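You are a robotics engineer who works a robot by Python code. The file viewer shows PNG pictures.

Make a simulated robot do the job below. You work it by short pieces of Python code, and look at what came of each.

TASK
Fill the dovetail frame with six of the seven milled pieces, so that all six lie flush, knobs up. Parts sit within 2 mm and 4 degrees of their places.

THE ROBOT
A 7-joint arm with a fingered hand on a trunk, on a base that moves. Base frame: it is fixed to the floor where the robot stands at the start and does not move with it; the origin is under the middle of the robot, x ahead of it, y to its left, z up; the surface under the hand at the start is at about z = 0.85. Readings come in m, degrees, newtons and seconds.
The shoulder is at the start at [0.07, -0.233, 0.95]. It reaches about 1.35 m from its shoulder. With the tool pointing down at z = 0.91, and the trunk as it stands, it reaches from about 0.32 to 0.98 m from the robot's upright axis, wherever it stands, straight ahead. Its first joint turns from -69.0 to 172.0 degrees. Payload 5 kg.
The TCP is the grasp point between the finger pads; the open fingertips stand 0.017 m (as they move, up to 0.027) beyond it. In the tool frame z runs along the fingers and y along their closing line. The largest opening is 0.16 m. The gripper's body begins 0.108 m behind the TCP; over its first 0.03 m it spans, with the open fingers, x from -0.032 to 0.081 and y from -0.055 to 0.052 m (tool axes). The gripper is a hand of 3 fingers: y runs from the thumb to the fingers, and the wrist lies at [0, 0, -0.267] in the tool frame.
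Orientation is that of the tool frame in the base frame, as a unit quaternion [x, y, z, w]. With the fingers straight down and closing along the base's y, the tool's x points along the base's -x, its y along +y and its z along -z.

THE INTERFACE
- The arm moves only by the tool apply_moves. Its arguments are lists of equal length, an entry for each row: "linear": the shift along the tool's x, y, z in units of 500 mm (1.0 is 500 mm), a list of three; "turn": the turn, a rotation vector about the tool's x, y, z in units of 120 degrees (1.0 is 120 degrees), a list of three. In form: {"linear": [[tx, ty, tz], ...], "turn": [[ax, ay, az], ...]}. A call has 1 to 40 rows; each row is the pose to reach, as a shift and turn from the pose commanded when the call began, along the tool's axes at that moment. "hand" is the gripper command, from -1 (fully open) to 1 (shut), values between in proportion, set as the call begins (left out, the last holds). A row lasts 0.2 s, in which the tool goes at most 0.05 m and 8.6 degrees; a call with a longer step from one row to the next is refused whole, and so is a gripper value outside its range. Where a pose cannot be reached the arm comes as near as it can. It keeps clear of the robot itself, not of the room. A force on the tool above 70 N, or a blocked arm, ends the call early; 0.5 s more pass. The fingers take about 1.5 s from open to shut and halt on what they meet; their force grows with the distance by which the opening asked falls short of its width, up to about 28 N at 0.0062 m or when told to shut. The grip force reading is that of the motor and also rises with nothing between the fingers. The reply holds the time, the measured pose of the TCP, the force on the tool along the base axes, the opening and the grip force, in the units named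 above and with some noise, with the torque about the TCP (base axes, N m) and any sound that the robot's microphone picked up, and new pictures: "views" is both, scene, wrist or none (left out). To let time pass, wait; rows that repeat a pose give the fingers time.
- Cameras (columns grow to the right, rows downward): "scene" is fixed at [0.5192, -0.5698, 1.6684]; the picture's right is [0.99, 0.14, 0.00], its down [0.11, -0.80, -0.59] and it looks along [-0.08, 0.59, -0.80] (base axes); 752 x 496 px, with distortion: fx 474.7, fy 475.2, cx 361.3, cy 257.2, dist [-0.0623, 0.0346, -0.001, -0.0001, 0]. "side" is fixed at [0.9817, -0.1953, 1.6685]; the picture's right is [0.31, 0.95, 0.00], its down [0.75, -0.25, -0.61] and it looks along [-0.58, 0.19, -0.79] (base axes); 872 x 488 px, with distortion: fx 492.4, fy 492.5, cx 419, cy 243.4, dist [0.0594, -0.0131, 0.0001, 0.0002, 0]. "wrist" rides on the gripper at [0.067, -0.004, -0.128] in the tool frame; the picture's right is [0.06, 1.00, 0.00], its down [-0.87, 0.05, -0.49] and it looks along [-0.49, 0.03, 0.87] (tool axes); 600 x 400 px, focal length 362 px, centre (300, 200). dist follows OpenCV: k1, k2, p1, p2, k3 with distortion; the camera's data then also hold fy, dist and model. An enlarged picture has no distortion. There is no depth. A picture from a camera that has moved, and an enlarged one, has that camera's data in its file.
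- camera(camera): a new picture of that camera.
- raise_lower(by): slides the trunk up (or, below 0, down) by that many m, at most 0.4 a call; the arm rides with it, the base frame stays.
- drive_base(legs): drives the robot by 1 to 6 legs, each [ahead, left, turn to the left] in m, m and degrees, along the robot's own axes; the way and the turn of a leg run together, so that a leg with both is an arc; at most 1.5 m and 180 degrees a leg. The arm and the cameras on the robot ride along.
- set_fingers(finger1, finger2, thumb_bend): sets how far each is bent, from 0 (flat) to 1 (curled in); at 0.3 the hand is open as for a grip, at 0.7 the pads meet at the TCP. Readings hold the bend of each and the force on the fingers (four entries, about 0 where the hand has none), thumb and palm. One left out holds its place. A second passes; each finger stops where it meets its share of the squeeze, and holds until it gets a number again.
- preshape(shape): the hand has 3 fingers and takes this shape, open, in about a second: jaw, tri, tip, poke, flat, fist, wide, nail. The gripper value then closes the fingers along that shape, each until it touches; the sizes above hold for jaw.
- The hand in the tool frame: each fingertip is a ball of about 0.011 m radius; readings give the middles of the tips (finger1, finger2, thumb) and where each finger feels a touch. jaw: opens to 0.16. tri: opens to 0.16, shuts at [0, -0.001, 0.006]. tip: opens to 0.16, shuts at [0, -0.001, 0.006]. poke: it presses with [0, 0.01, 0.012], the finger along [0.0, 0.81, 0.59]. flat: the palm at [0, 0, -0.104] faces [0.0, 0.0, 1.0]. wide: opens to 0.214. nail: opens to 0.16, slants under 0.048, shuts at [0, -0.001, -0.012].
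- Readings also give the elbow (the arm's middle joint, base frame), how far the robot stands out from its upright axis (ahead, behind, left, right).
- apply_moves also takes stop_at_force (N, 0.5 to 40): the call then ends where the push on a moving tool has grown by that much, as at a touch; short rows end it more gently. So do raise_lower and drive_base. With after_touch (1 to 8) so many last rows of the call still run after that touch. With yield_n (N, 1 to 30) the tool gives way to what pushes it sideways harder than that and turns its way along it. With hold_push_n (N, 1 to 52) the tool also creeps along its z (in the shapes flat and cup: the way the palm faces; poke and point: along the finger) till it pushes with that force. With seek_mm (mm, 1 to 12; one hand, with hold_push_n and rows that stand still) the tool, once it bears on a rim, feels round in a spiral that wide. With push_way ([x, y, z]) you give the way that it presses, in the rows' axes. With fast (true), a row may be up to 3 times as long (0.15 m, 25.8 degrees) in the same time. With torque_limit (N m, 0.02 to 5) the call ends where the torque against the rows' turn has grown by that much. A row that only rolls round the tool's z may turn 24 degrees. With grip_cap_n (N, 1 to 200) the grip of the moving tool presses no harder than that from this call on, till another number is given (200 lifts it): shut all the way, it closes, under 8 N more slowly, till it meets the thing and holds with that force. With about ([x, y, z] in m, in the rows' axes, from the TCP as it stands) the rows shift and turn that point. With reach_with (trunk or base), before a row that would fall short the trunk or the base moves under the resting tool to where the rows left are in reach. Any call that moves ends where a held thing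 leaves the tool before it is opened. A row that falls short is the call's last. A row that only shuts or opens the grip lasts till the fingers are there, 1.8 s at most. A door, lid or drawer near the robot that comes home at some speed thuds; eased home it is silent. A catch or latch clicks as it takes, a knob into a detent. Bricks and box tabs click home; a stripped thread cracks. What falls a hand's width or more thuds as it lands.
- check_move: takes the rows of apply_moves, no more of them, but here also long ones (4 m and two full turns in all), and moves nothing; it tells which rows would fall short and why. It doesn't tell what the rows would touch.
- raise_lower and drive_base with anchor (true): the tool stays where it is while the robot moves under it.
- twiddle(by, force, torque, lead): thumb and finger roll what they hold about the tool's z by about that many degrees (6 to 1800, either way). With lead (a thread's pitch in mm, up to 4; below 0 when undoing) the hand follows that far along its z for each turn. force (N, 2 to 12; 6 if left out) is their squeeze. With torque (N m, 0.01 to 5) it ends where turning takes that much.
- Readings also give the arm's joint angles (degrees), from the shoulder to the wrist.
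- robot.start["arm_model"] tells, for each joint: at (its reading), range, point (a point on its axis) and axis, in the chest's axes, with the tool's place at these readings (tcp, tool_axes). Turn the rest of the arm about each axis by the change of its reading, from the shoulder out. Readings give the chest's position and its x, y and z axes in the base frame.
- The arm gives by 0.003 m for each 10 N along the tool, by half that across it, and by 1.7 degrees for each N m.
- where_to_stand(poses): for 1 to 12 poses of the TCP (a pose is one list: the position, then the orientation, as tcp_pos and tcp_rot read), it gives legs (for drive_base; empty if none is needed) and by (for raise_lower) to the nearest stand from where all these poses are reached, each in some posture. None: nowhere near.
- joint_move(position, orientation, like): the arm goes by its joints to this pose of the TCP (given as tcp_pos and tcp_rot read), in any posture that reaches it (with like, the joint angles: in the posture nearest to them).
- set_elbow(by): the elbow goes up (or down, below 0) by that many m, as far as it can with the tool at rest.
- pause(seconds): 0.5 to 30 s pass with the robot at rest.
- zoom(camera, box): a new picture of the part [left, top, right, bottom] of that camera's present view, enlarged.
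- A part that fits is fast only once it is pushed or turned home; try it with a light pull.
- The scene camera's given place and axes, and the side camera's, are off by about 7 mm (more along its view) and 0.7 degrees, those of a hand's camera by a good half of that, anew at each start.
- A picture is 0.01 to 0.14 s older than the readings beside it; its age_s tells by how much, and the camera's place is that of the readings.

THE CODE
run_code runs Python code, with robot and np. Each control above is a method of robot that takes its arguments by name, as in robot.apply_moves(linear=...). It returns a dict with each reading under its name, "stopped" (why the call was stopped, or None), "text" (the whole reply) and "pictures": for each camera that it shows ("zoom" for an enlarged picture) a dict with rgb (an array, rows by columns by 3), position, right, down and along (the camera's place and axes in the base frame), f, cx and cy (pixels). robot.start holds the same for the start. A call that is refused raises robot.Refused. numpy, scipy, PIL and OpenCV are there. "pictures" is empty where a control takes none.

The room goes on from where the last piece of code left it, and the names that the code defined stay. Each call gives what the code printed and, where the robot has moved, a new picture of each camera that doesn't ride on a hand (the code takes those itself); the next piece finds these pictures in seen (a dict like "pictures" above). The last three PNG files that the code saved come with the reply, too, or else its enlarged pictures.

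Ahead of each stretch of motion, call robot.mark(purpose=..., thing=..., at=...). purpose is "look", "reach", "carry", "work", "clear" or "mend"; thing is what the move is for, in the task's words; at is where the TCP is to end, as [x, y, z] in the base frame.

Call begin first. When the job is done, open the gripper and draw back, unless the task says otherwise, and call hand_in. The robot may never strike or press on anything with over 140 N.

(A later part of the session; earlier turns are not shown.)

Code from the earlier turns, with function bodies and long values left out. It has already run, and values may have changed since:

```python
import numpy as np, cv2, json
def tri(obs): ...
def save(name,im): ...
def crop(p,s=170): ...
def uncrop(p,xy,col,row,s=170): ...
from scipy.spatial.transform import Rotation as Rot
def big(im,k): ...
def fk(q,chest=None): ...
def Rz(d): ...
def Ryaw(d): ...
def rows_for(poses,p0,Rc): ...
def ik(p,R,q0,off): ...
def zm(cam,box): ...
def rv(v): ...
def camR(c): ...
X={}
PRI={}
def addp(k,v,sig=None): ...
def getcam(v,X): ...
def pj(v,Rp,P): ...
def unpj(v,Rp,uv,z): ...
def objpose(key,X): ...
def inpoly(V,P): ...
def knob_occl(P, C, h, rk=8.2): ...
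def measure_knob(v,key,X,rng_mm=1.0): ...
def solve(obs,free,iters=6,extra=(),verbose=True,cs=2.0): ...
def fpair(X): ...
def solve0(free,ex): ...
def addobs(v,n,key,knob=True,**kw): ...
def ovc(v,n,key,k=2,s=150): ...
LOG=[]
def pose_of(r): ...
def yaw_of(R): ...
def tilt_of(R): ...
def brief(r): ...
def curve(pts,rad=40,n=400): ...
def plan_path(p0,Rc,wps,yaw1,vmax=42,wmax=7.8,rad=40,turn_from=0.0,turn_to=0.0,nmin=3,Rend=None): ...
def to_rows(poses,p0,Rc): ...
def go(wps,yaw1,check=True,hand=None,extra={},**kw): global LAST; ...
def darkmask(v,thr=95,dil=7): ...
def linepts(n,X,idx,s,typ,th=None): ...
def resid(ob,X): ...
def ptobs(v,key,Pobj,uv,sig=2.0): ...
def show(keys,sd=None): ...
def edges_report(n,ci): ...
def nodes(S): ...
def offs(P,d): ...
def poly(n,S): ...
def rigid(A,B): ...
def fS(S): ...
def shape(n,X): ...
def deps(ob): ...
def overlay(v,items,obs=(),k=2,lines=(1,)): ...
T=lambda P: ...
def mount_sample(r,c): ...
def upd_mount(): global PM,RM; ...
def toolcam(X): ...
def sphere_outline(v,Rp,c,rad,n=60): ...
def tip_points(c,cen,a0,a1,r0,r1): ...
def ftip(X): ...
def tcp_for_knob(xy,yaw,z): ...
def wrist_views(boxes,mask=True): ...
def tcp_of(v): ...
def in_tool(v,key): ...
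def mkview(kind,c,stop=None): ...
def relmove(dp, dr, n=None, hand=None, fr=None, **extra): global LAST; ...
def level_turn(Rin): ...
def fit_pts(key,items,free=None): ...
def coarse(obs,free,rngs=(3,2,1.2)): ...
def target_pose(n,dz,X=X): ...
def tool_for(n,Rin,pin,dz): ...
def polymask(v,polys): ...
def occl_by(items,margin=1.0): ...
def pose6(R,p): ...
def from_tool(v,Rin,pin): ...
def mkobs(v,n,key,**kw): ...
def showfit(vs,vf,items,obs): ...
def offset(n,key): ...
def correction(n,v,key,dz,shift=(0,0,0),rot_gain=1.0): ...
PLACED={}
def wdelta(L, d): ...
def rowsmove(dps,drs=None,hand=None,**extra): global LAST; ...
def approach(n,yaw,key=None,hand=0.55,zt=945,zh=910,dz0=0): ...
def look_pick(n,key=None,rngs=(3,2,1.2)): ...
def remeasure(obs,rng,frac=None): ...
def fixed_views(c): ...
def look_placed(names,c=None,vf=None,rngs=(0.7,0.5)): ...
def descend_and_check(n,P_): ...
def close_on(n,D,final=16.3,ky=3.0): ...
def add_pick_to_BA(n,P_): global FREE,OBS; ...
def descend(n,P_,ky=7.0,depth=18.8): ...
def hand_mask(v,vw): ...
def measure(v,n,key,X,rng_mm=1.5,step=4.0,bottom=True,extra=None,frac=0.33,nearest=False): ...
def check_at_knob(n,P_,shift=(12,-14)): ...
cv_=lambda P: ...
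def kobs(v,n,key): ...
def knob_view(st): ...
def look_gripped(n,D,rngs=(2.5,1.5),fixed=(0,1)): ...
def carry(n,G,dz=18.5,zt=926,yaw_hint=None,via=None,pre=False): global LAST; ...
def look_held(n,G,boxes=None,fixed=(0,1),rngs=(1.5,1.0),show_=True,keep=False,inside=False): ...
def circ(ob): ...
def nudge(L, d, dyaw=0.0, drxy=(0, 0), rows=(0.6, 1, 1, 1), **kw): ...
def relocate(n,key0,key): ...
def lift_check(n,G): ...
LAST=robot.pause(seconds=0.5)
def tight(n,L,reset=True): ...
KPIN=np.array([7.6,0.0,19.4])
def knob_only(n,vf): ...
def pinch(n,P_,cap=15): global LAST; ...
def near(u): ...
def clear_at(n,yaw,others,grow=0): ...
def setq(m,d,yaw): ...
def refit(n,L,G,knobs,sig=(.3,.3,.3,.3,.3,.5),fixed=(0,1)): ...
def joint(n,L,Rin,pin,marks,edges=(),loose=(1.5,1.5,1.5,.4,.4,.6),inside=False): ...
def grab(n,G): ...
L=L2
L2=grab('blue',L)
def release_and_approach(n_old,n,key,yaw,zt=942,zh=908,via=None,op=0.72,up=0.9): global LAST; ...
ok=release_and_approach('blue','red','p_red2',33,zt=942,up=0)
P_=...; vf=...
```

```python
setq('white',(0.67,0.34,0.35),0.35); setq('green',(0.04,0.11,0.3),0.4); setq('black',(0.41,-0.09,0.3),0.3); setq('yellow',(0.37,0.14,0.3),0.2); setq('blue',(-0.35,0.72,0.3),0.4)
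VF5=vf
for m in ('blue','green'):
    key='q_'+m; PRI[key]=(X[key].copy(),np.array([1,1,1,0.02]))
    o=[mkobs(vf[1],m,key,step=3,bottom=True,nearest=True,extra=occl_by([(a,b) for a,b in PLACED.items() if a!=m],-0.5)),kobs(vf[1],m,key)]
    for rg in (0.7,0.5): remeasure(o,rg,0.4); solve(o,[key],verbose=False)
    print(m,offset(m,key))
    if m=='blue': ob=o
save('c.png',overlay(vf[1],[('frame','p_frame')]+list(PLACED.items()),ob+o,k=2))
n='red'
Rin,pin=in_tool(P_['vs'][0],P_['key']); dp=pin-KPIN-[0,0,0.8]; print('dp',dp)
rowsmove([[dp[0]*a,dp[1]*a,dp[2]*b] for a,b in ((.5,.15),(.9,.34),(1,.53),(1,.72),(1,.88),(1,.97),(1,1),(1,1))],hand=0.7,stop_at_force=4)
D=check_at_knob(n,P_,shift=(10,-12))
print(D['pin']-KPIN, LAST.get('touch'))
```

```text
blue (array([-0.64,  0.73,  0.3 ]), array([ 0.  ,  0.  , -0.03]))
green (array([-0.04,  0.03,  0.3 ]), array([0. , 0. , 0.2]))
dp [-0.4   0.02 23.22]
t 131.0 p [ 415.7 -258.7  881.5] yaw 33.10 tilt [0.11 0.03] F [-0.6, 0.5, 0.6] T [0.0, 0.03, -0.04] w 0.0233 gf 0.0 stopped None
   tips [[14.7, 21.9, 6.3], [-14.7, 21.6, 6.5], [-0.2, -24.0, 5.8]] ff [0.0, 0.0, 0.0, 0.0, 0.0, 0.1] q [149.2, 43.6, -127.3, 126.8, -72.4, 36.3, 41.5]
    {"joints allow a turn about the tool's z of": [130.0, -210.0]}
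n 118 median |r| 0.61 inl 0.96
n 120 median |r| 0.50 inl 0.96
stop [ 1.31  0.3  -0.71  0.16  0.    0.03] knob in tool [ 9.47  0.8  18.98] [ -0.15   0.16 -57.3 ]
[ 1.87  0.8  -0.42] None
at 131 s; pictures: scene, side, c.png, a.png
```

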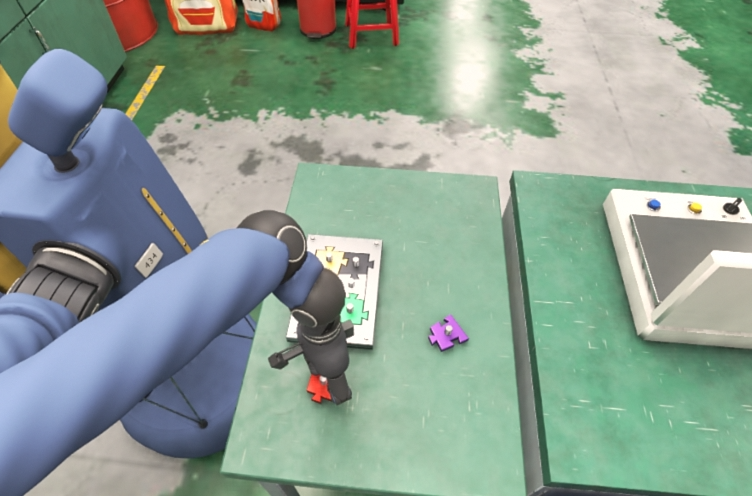

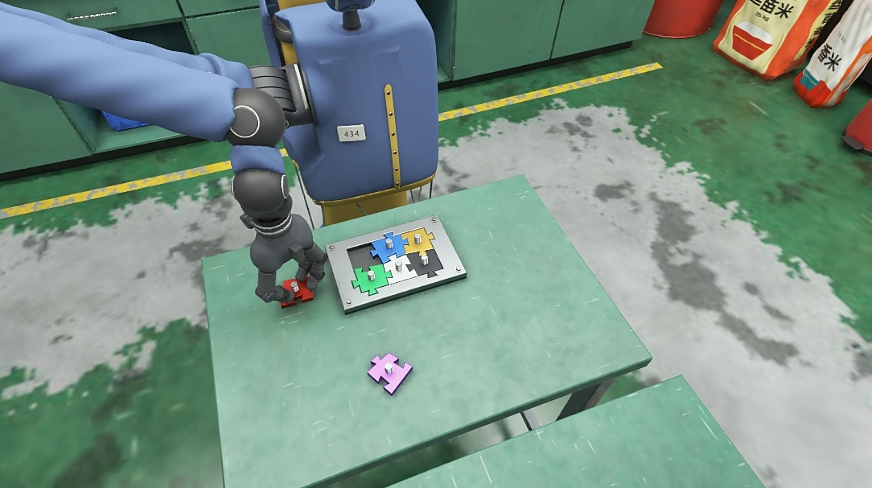

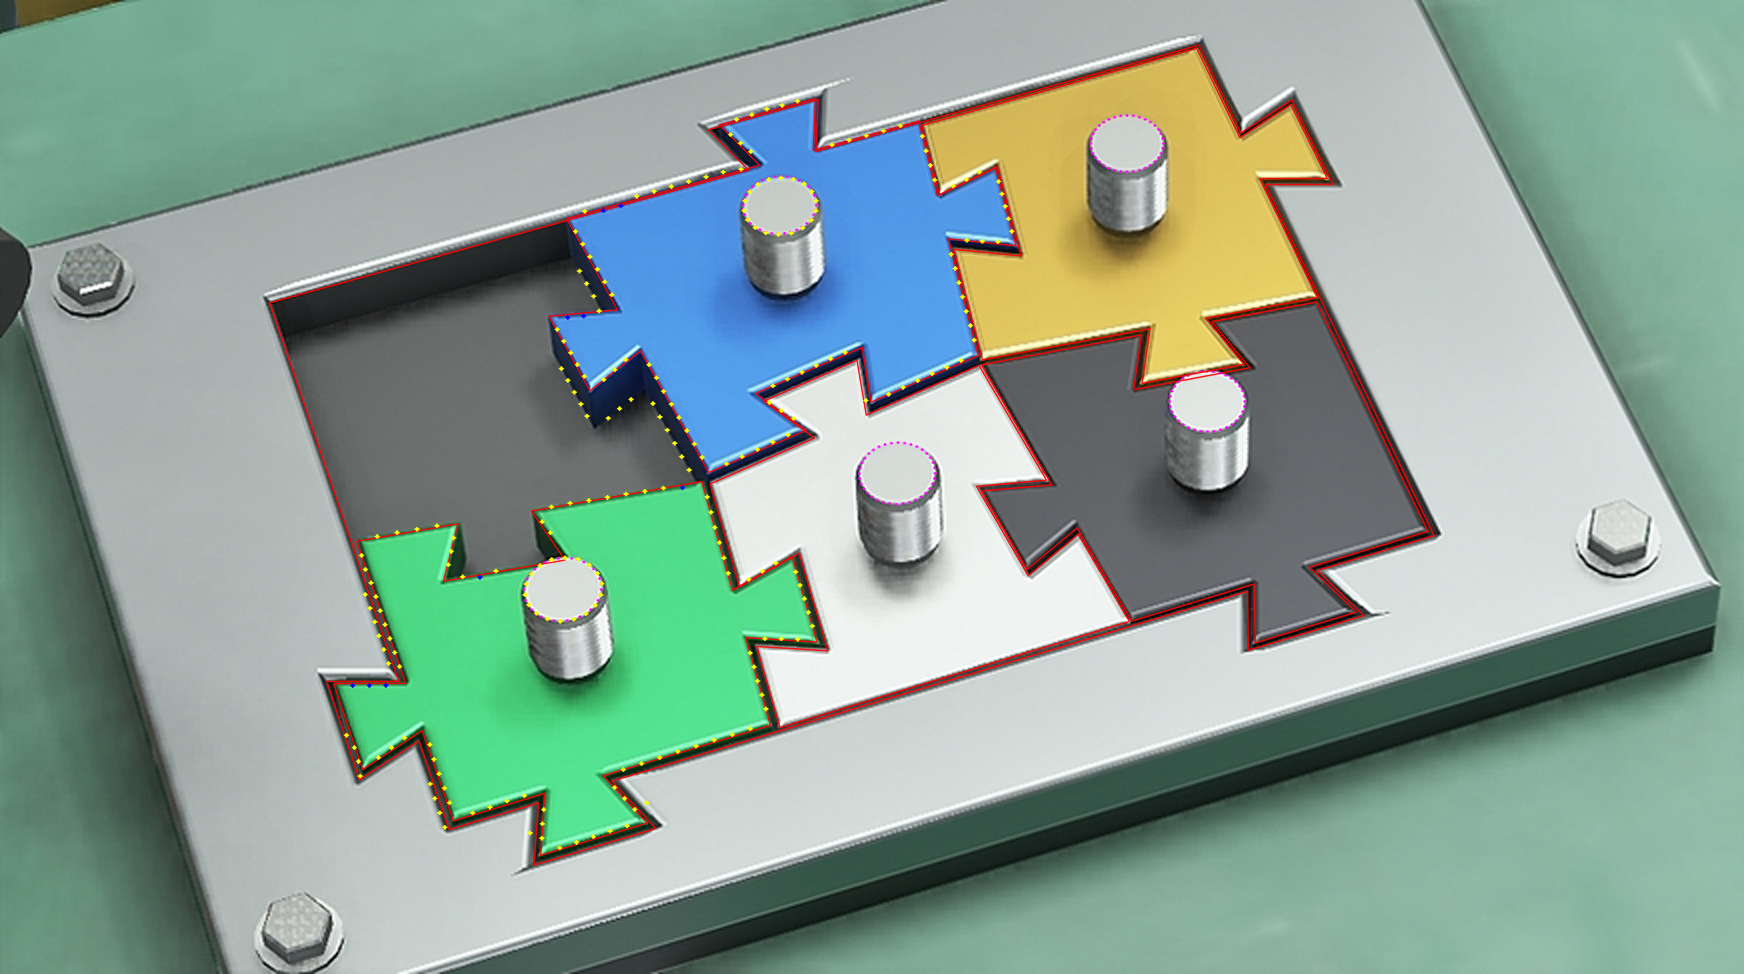

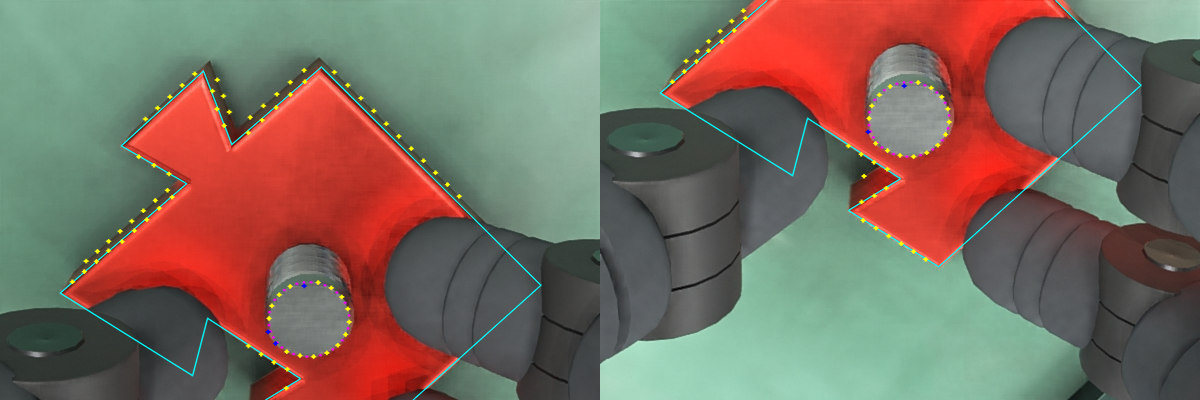

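```python
rowsmove([[1.7,0.2,-0.8]]*3)
D=check_at_knob(n,P_,shift=(10,-12))
e=D['pin']-KPIN; print(e)
G=None
if abs(e[0])<0.9 and abs(e[1])<2.2 and -0.2<e[2]<1.3 and max(LAST['finger forces'])<0.25:
    rowsmove([np.zeros(3)]*3,hand=1,grip_cap_n=17)
    G=look_gripped(n,D,rngs=(3,2,1.2))
```

```text
t 131.7 p [ 413.7 -259.2  883.4] yaw 33.10 tilt [0.11 0.03] F [0.2, 0.3, -0.1] T [-0.02, 0.02, -0.01] w 0.0233 gf 0.1 stopped None
   tips [[14.7, 21.9, 6.3], [-14.7, 21.6, 6.5], [-0.2, -24.0, 5.8]] ff [0.1, 0.0, 0.0, 0.0, 0.0, 0.0] q [149.5, 43.8, -127.2, 127.0, -72.6, 36.4, 41.4]
    {'mean force': [-0.1, -0.02, 0.05], "joints allow a turn about the tool's z of": [130.0, -210.0]}
n 112 median |r| 0.40 inl 0.95
n 114 median |r| 0.32 inl 0.95
stop [-1.22  0.18  0.06  0.12  0.   -0.05] knob in tool [ 7.1   0.9  20.17] [ -0.13   0.15 -57.3 ]
[-0.5   0.9   0.77]
t 133.3 p [ 413.7 -259.2  883.4] yaw 33.10 tilt [0.11 0.03] F [-0.1, 0.1, -0.6] T [0.01, 0.03, -0.01] w 0.0041 gf 16.1 stopped None
   tips [[15.6, 15.0, 6.3], [-15.5, 2.8, 1.9], [0.9, -11.4, 4.1]] ff [11.6, 0.0, 0.0, 0.0, 13.1, 0.0] q [149.4, 43.8, -127.2, 126.9, -72.6, 36.4, 41.4]
    {'mean force': [0.07, 0.0, 0.13], 'touch': [[0.0114, 0.0089, 0.0054], None, [0.0019, -0.0026, 0.004]], "joints allow a turn about the tool's z of": [130.0, -210.0]}
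n 166 median |r| 0.41 inl 0.92
n 168 median |r| 0.33 inl 0.93
n 192 median |r| 0.40 inl 0.93
[ 407.63 -260.72  -89.77  863.82   -0.13   -2.98] [0.04 0.03 0.08 0.08 0.16 0.11] 
 in hand [ 6.33  2.94 19.25] [  2.07   1.78 -57.23] stop [-1.29  0.11  0.47  0.13 -0.29  0.26]
at 133 s; pictures: scene, side, a.png, b.png
```

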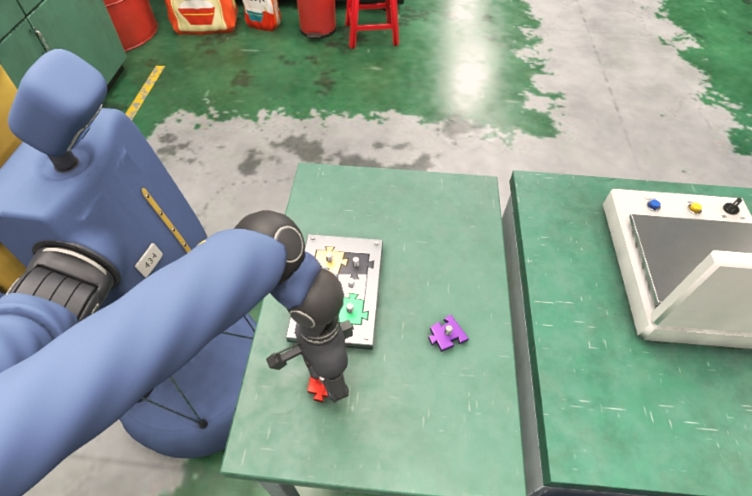

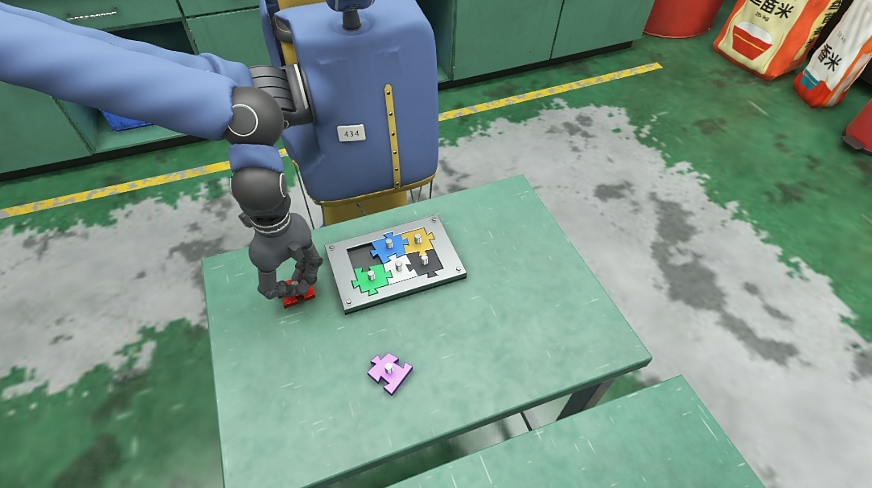

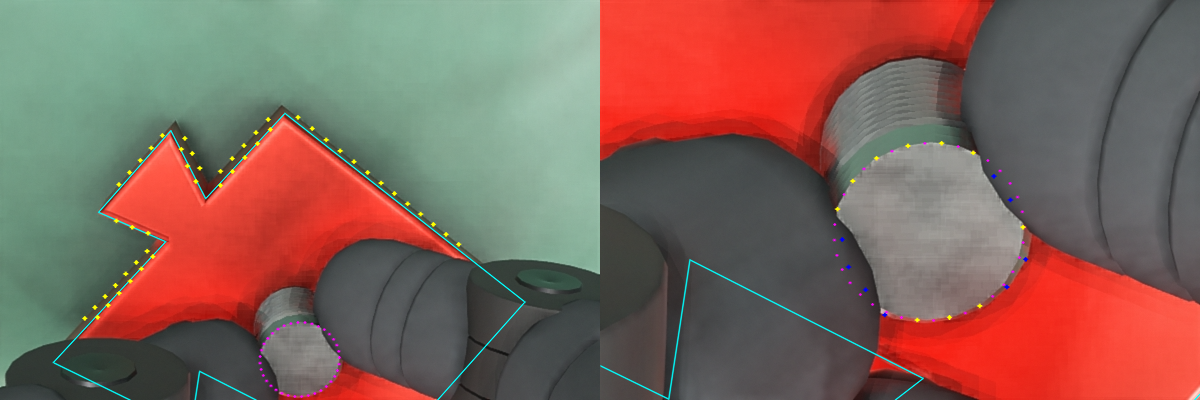

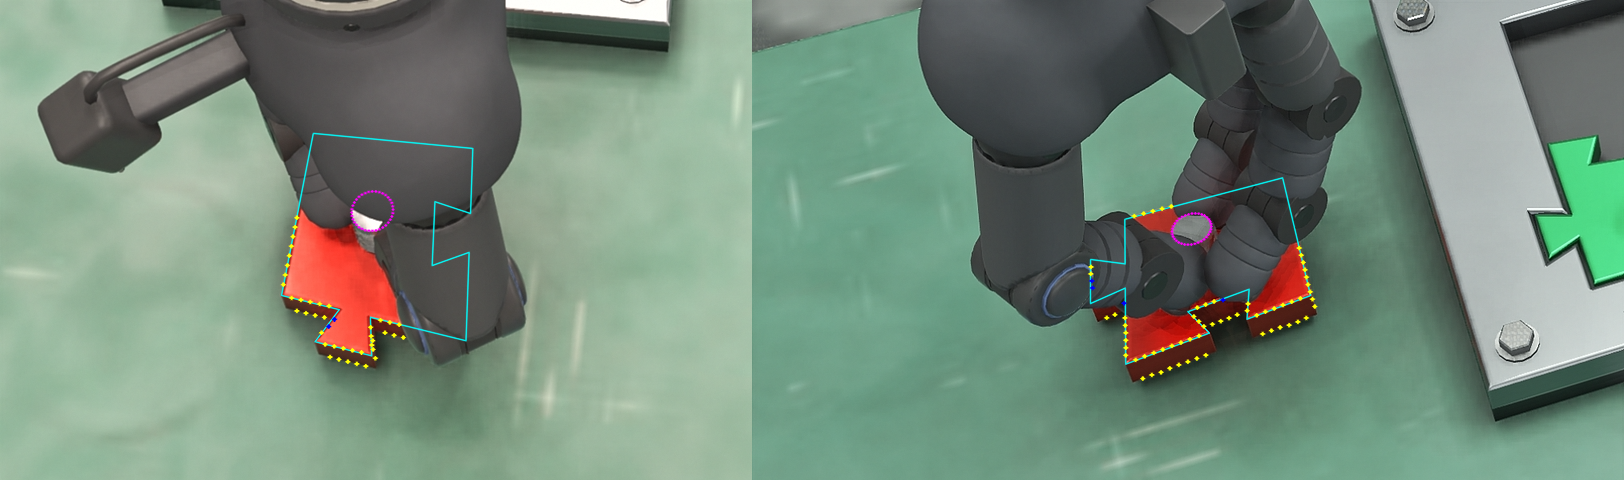

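```python
G0=G
G,ok=lift_check('red',G0); print(ok)
Rt,pt=tool_for('red',G['Rin'],G['pin'],18.5); print(pt,yaw_of(Rt),tilt_of(Rt))
```

```text
t 134.4 p [ 413.7 -260.6  894. ] yaw 33.10 tilt [ 0.14 -0.08] F [-0.1, -0.4, -2.4] T [0.03, -0.02, 0.0] w 0.0012 gf 17.4 stopped None
   tips [[15.0, 14.5, 7.4], [-13.9, 0.6, 3.3], [0.9, -11.4, 4.1]] ff [12.3, 0.0, 0.1, 0.1, 14.2, 0.0] q [150.1, 43.8, -126.8, 126.5, -73.4, 37.4, 40.8]
    {'touch': [[0.0106, 0.0085, 0.0056], None, [0.0023, -0.0032, 0.0052]], "joints allow a turn about the tool's z of": [130.0, -210.0]}
n 181 median |r| 2.03 inl 0.64
n 169 median |r| 0.64 inl 0.88
n 187 median |r| 0.77 inl 0.76
[ 407.51 -261.17  -88.39  873.81   -0.94   -4.82] [0.04 0.03 0.09 0.09 0.17 0.12] 
 in hand [ 5.29  3.09 21.36] [  3.8    3.09 -57.09] stop [-0.09  0.68  1.59 -0.51  0.08  0.07]
moved in hand [ 1.39 -1.67 -1.41] [-1.04  0.16  2.11]
False
[ 378.3  -111.78  909.6 ] 123.17104169890113 [-4.88  0.51]
at 134 s; pictures: scene, side, a.png, b.png
```

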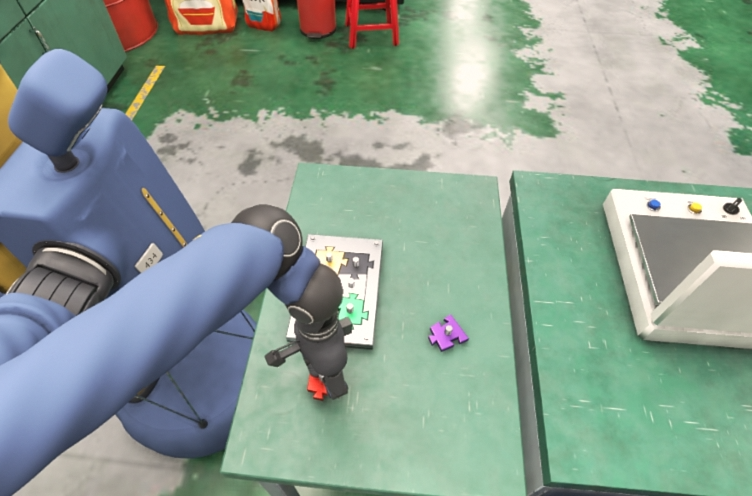

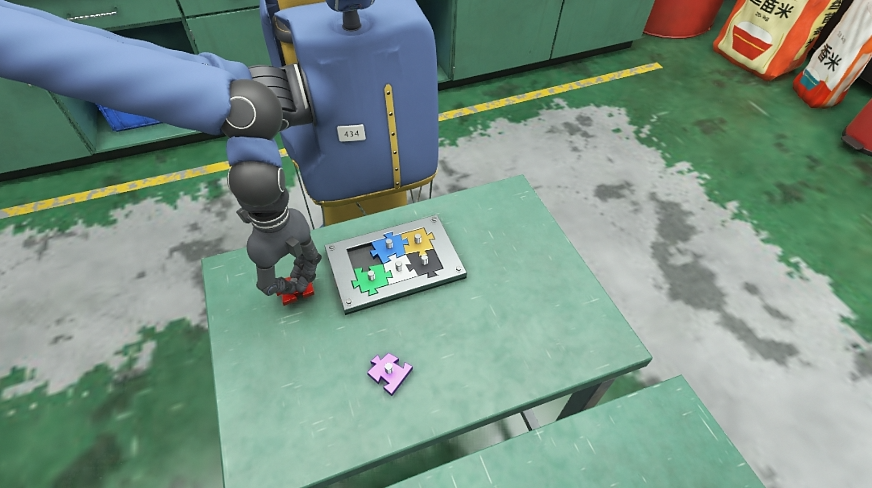

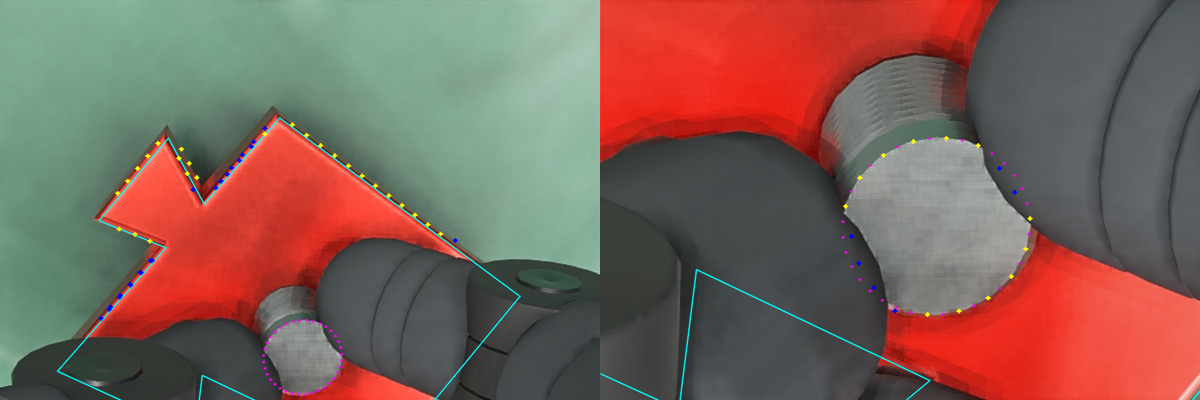

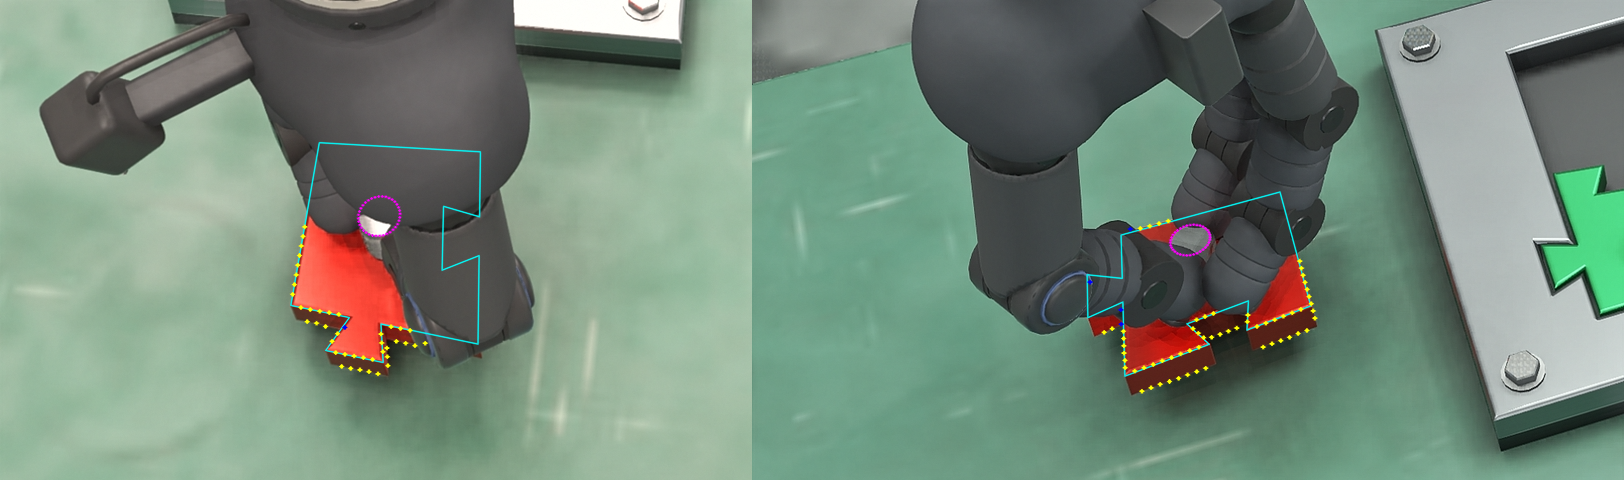

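```python
key,st,vs,vf=G['key'],G['st'],G['vs'],G['vf']
of=[o for o in G['op'] if o['v']['kind']!='wrist']; ow=[o for o in G['op'] if o['v']['kind']=='wrist']
for rg in (0.9,0.6): remeasure(of,rg); sd=solve(of,[key],verbose=rg<0.7)
print(X[key],sd[key])
X[st][:]=0
# place the camera so that the knob sits where it did, then let it settle
Rin,pin=in_tool(vs[0],key); print(pin)
want=np.array([6.6,2.8,19.4]); Rc,pc=getcam(vs[0],X); Rt,pt_=toolcam(X); Rw=Rc@Rt.T
X[st][:3]+=Rw@(pin-want); print(in_tool(vs[0],key)[1])
PRI[st]=(np.r_[X[st][:3],0,0,0],np.array([1.5,1.5,1.5,.15,.15,.15]))
for rg in (1.5,1.0,0.7): remeasure(ow,rg); solve(ow,[st],verbose=False)
for rg in (0.7,0.6): remeasure(ow+of,rg); sd=solve(ow+of,[st,key],verbose=True)
Rin,pin=in_tool(vs[0],key); print(X[key],X[st],'\n in hand',pin,Rin[:,2]*57.3,'moved',pin-G0['pin'],Rot.from_matrix(Rin@G0['Rin'].T).as_rotvec(degrees=True))
showfit([vs[0],ow[1]['v']] if len(ow)==2 else [vs[0],ow[-1]['v']],vf,[('red',key)],G['op'])
```

```text
n 105 median |r| 0.45 inl 0.94
[ 407.48 -261.24  -87.97  873.74   -2.16   -4.76] [0.04 0.04 0.11 0.09 0.24 0.12]
[ 5.19  3.53 19.82]
[ 6.6  2.8 19.4]
n 181 median |r| 0.77 inl 0.90
n 183 median |r| 0.71 inl 0.92
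[ 407.47 -261.15  -88.25  873.65   -1.82   -5.01] [0.13 1.32 0.35 0.05 0.18 0.4 ] 
 in hand [ 5.91  2.56 20.28] [  3.23   4.47 -57.03] moved [-0.42 -0.37  1.04] [ 2.75 -1.09 -1.21]
at 134 s; pictures: a.png, b.png
```

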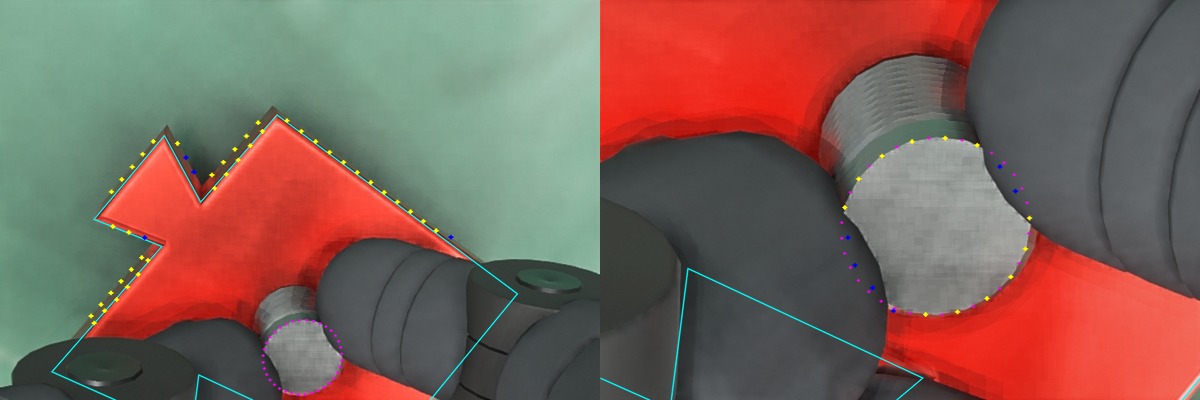

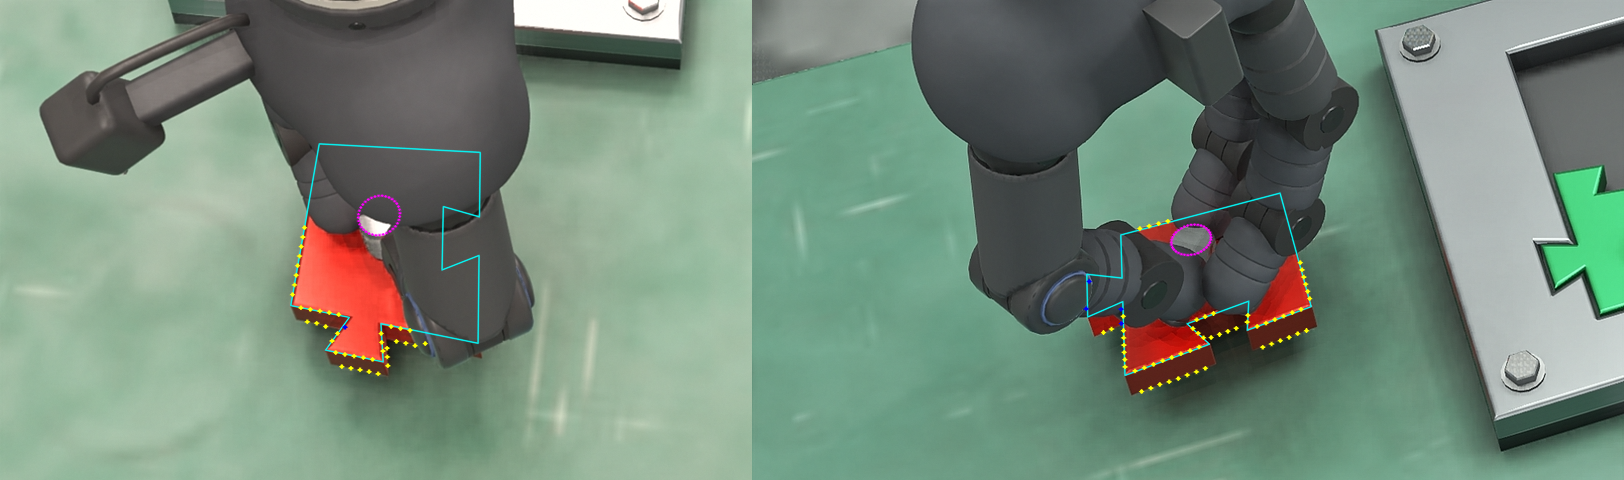

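```python
G.update(Rin=Rin,pin=pin)
ok=carry('red',G,zt=937,yaw_hint=123)
print(ok)
L=grab('red',G)
ims=[overlay(v,[('red',L['key']),('frame','p_frame'),('outer','p_frame')]+list(PLACED.items()),[],k=1) for v in L['vs']]
save('a.png',np.vstack([np.hstack(ims[i:i+2]) for i in (0,2)]))
addp('tmpf',X[L['key']].copy(),[3,3,3,3,1,1]); of=[mkobs(v,'red','tmpf',step=3) for v in L['vf']]
for rg in (2.0,1.3,0.9,0.6): remeasure(of,rg); sd=solve(of,['tmpf'],verbose=rg<0.7)
print('offset by fixed',*offset('red','tmpf'),'sd',sd['tmpf'],' by reading',*offset('red',L['key']))
save('b.png',np.hstack([overlay(v,[('red','tmpf')],of,k=1)[:480] for v in L['vf']]))
```

```text
[ 377.99 -111.55  908.5 ] 123.33715660986316 [-5.16  1.96]
rows 17
t 138.0 p [ 378.5 -110.4  909.2] yaw 123.33 tilt [-5.37  2.12] F [0.4, 0.1, -0.9] T [0.01, 0.02, 0.01] w 0.0011 gf 16.6 stopped None
   tips [[15.0, 14.5, 7.4], [-13.9, 0.6, 3.3], [0.9, -11.4, 4.1]] ff [12.4, 0.1, 0.1, 0.0, 14.1, 0.1] q [150.0, 26.3, -120.7, 126.4, -64.7, 44.4, -30.9]
    {'touch': [[0.0113, 0.009, 0.0057], None, [0.002, -0.0024, 0.0057]], "joints allow a turn about the tool's z of": [200.0, -140.0]}
True
n 123 median |r| 0.45 inl 0.97
offset by fixed [ 1.48  1.   19.52] [-1.34  0.64  0.2 ] sd [0.06 0.05 0.12 0.09 0.24 0.14]  by reading [ 1.01  1.78 17.93] [-0.21  0.06 -0.26]
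at 138 s; pictures: scene, side, a.png, b.png
```

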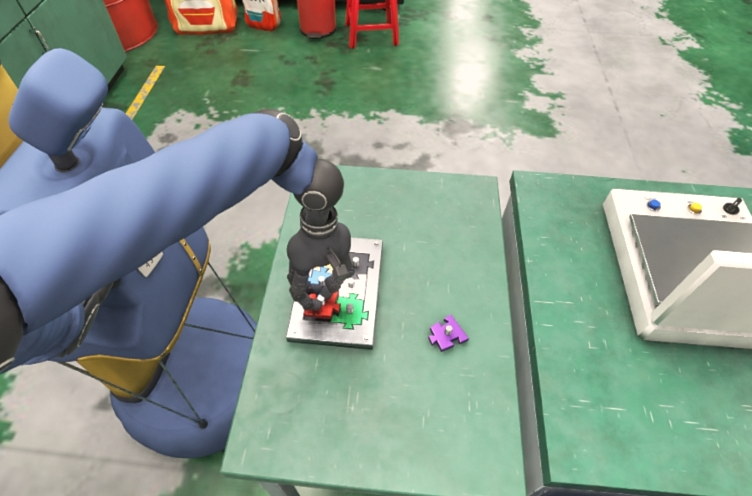

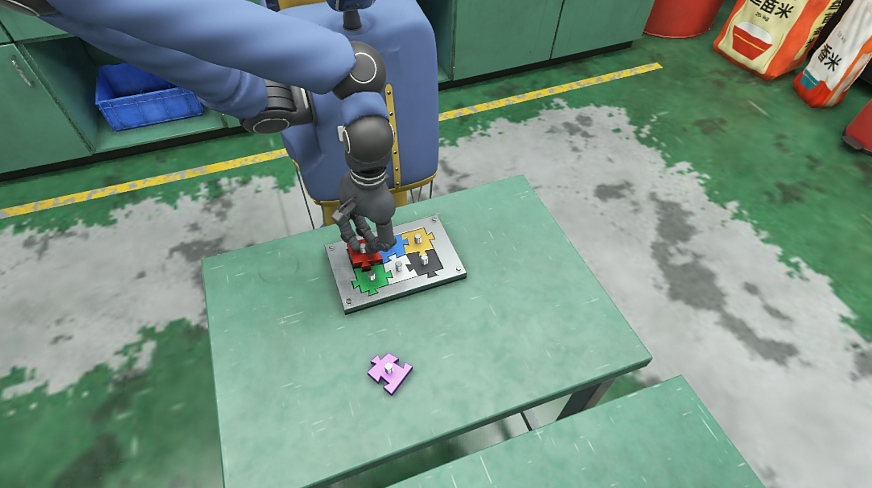

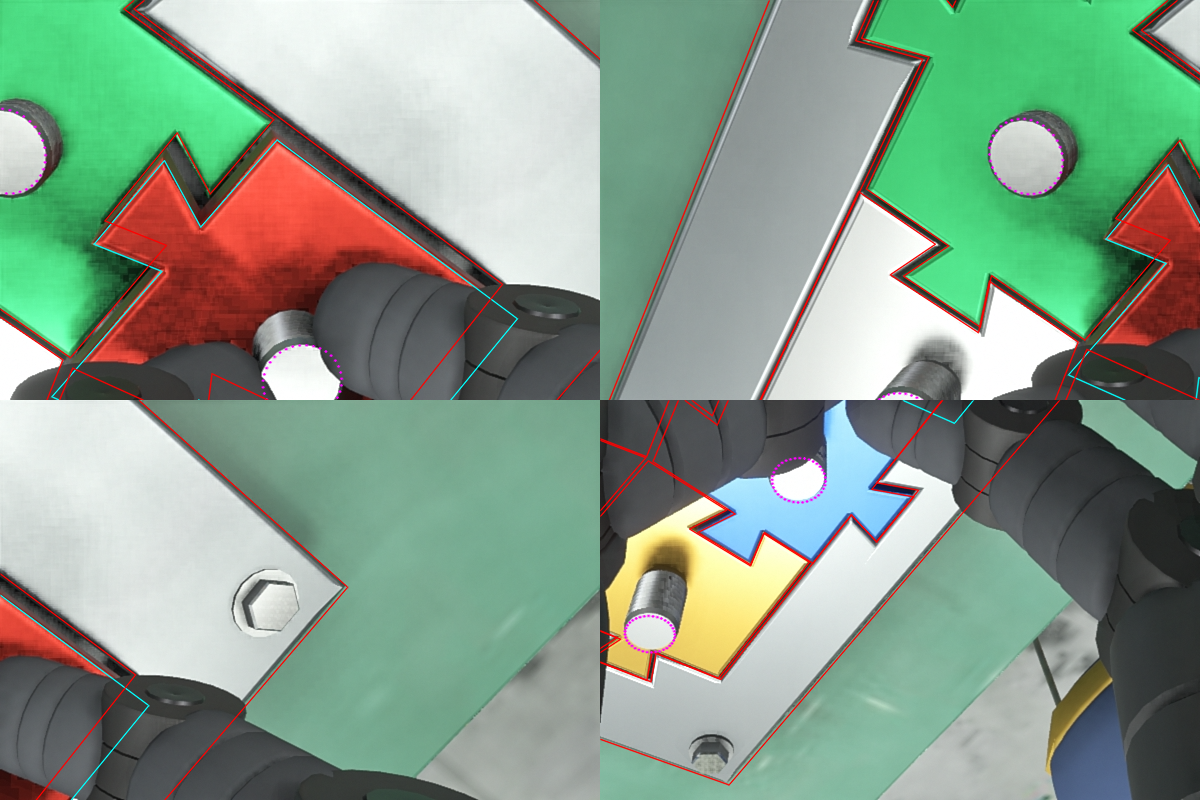

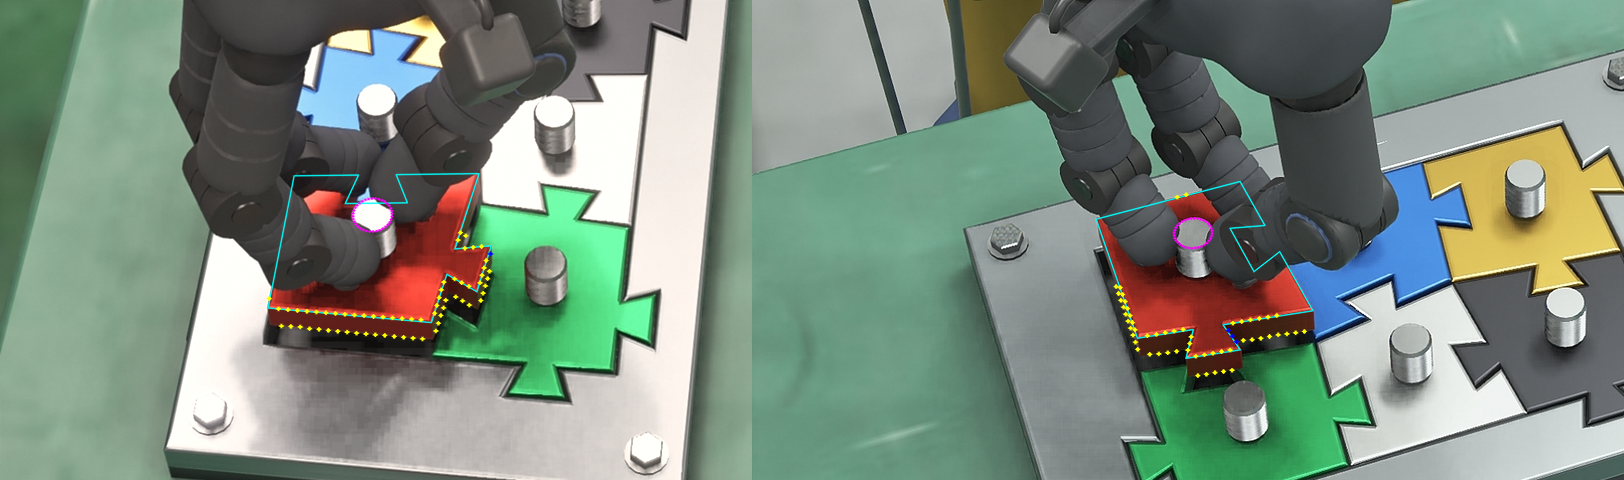

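```python
def alljoint(n,L,marks,edges,inside=False,seed=None):
    vs,vf,key,st=L['vs'],L['vf'],L['key'],L['st']
    PRI[st]=(np.zeros(6),np.array([1.5,1.5,1.5,.3,.3,.4]))
    ko=[kobs(vs[i],m,'q_'+m) for i,m in marks]
    oc=lambda m:occl_by([(n,key)]+[(a,b) for a,b in PLACED.items() if a!=m],-0.5)
    oo=[mkobs(v,'outer','p_frame',extra=occl_by([(n,key)]+list(PLACED.items())),step=7,bottom=False) for v in vs]
    oe=[mkobs(vs[i],m,'q_'+m,extra=oc(m),step=4,bottom=False,nearest=True) for i,m in edges]
    for rg in (1.0,1.0,0.8): remeasure(ko+oo,rg); solve(ko+oo,[st],verbose=False)
    for rg in (0.6,0.5): remeasure(ko+oo+oe,rg); solve(ko+oo+oe,[st],verbose=False)
    X[key]=from_tool(vs[0],L['Rin'],L['pin']); print('stop',X[st],'\nby held pose',*offset(n,key))
    PRI[key]=(X[key].copy(),np.array([3,3,3,2,1,1.]))
    of=[mkobs(v,n,key,step=3,bottom=not inside) for v in vf]
    for rg in (1.5,1.0,0.7,0.5): remeasure(of,rg); sd=solve(of,[key],verbose=False)
    print('by fixed    ',*offset(n,key))
    ow=[mkobs(vs[0],n,key,step=3,bottom=not inside),kobs(L['vk'],n,key)]
    for rg in (0.8,0.6,0.5): remeasure(ow+of,rg); sd=solve(ko+oo+oe+ow+of,[key,st],verbose=rg<0.55)
    Rin,pin=in_tool(vs[0],key)
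    print('joint       ',*offset(n,key),'\n in hand',pin,Rin[:,2]*57.3,'moved',pin-L['pin'],Rot.from_matrix(Rin@L['Rin'].T).as_rotvec(degrees=True))
    print([(o['n'],len(o['M']),round(float(np.median(np.abs(resid(o,X)))),2)) for o in ko+oo+oe+ow+of if len(o['M'])])
    ims=[overlay(v,[(n,key),('frame','p_frame'),('outer','p_frame')]+list(PLACED.items()),ko+oo+oe+ow,k=1) for v in vs]
    save('a.png',np.vstack([np.hstack(ims[i:i+2]) for i in (0,2)]))
    save('b.png',np.hstack([overlay(v,[(n,key)],of,k=1)[:480] for v in vf]))
    return Rin,pin
knob_only('blue',L['vf'][:1]+[VF5[1]])
MK=[(1,'green'),(3,'yellow')]; ED=[(0,'green'),(1,'green'),(3,'yellow'),(3,'blue')]
Rin,pin=alljoint('red',L,MK,ED)
```

```text
blue knob-only offset [-0.31  0.72  0.36] [4, 18] [np.float64(0.38), np.float64(0.24)]
stop [ 0.12 -0.47  1.18  0.1   0.01  0.02] 
by held pose [ 1.13  1.34 19.1 ] [-0.11  0.06 -0.25]
by fixed     [ 1.49  1.   19.51] [-1.33  0.6   0.18]
n 385 median |r| 0.64 inl 0.89
joint        [ 1.53  1.   19.44] [-1.56  0.11  0.11] 
 in hand [ 6.44  2.43 19.99] [  2.02   3.71 -57.14] moved [ 0.53 -0.13 -0.3 ] [-0.75  1.23 -0.3 ]
[('green', 18, 0.2), ('yellow', 18, 0.26), ('outer', 1, 7.97), ('outer', 12, 0.85), ('outer', 12, 7.13), ('outer', 23, 0.63), ('green', 17, 0.9), ('green', 34, 0.83), ('yellow', 32, 0.86), ('blue', 26, 1.68), ('red', 51, 1.23), ('red', 18, 0.27), ('red', 65, 0.4), ('red', 58, 0.36)]
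at 138 s; pictures: a.png, b.png
```

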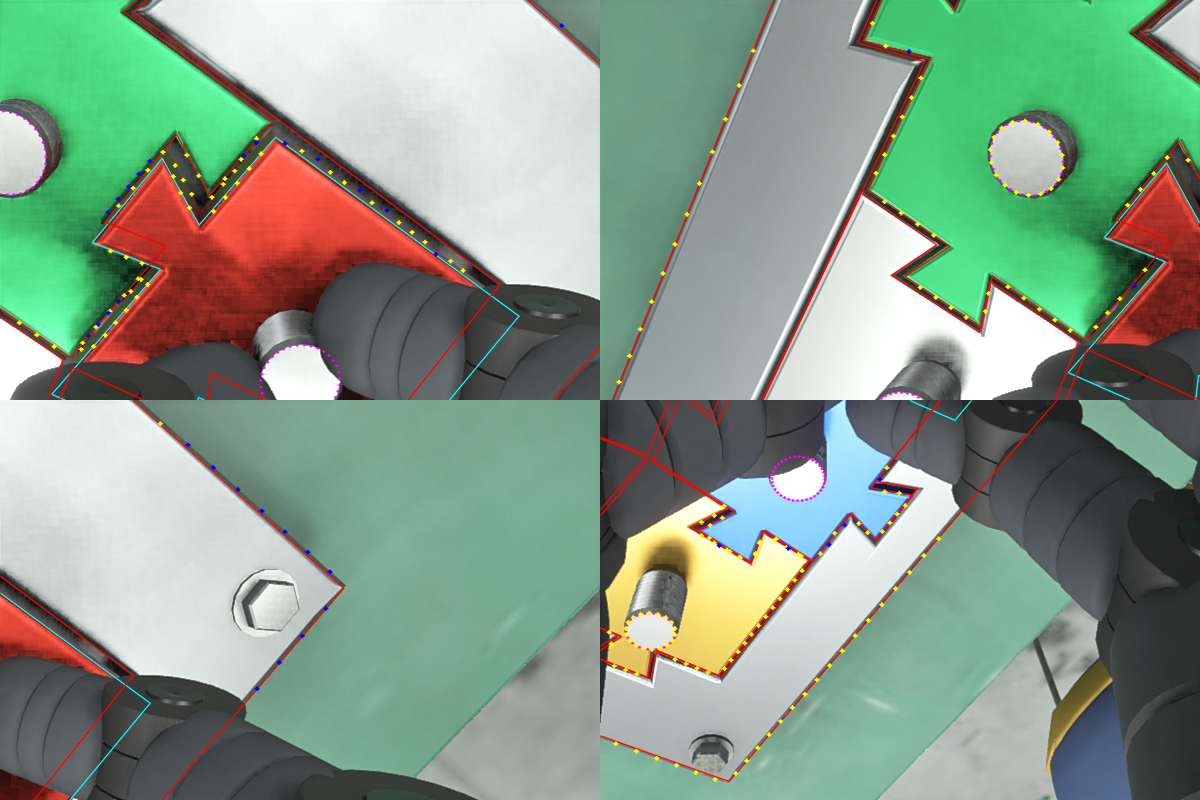

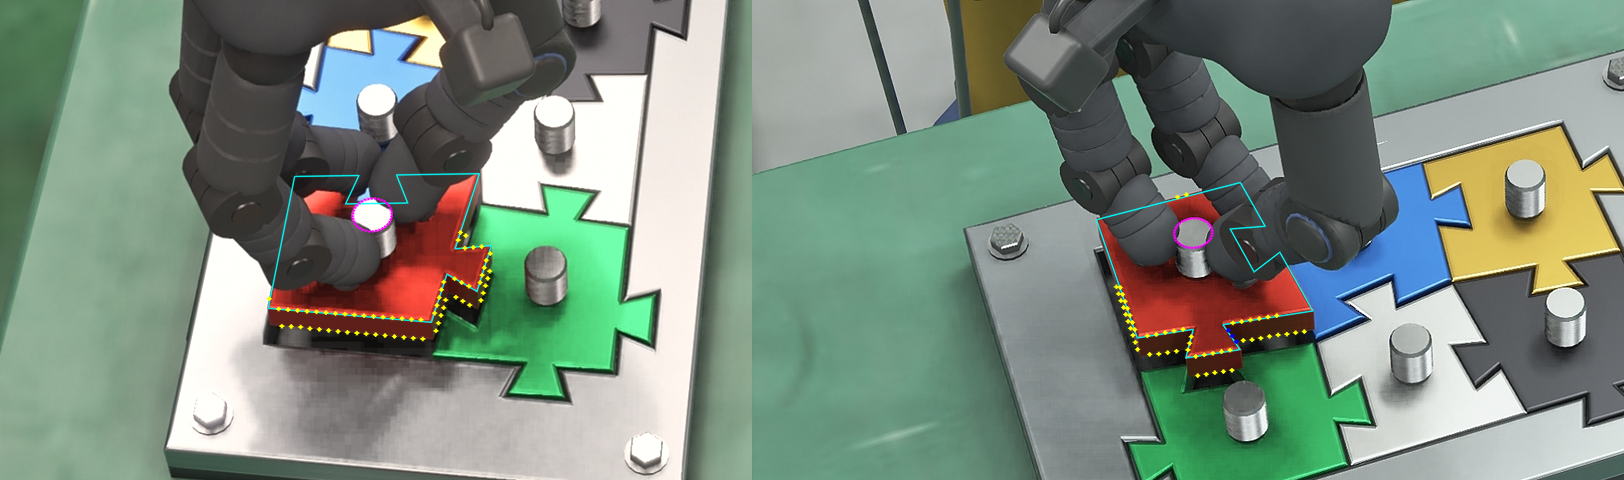

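```python
L.update(Rin=Rin,pin=pin)
nudge(L,[-1.7,-0.67,-5.7],-0.05,drxy=(1.3,-0.3),rows=(0.6,1,1,1))
L2=grab('red',L); X[L2['st']][:]=X[L['st']]
Rin,pin=alljoint('red',L2,MK,ED)
```

```text
t 138.8 p [ 376.  -112.2  902.6] yaw 123.23 tilt [-4.2   1.88] F [0.1, 0.8, -1.2] T [0.04, 0.03, -0.02] w 0.0011 gf 16.5 stopped None
   tips [[15.0, 14.5, 7.4], [-13.9, 0.6, 3.3], [0.9, -11.4, 4.1]] ff [12.3, 0.0, 0.1, 0.0, 14.1, 0.0] q [149.5, 27.5, -120.5, 127.2, -63.9, 43.4, -30.2]
    {'mean force': [0.03, -0.28, -1.4], 'touch': [[0.0108, 0.0085, 0.0061], None, [0.0019, -0.0032, 0.0051]], "joints allow a turn about the tool's z of": [200.0, -140.0]}
stop [ 0.04 -0.2   0.08 -0.01 -0.12 -0.19] 
by held pose [ 0.22  0.26 13.93] [-0.39 -0.18  0.04]
by fixed     [ 0.37  0.1  13.72] [-0.14  0.36  0.2 ]
n 381 median |r| 0.61 inl 0.92
joint        [ 0.09  0.3  13.29] [-0.55 -0.06  0.16] 
 in hand [ 6.27  2.5  20.54] [  1.91   3.52 -57.16] moved [-0.16  0.07  0.55] [-0.19  0.12 -0.1 ]
[('green', 18, 0.17), ('yellow', 18, 0.24), ('outer', 1, 1.76), ('outer', 11, 1.05), ('outer', 12, 2.52), ('outer', 23, 0.71), ('green', 14, 1.57), ('green', 32, 0.55), ('yellow', 31, 0.82), ('blue', 26, 1.6), ('red', 51, 0.51), ('red', 18, 0.7), ('red', 65, 0.6), ('red', 61, 0.42)]
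at 139 s; pictures: scene, side, a.png, b.png
```

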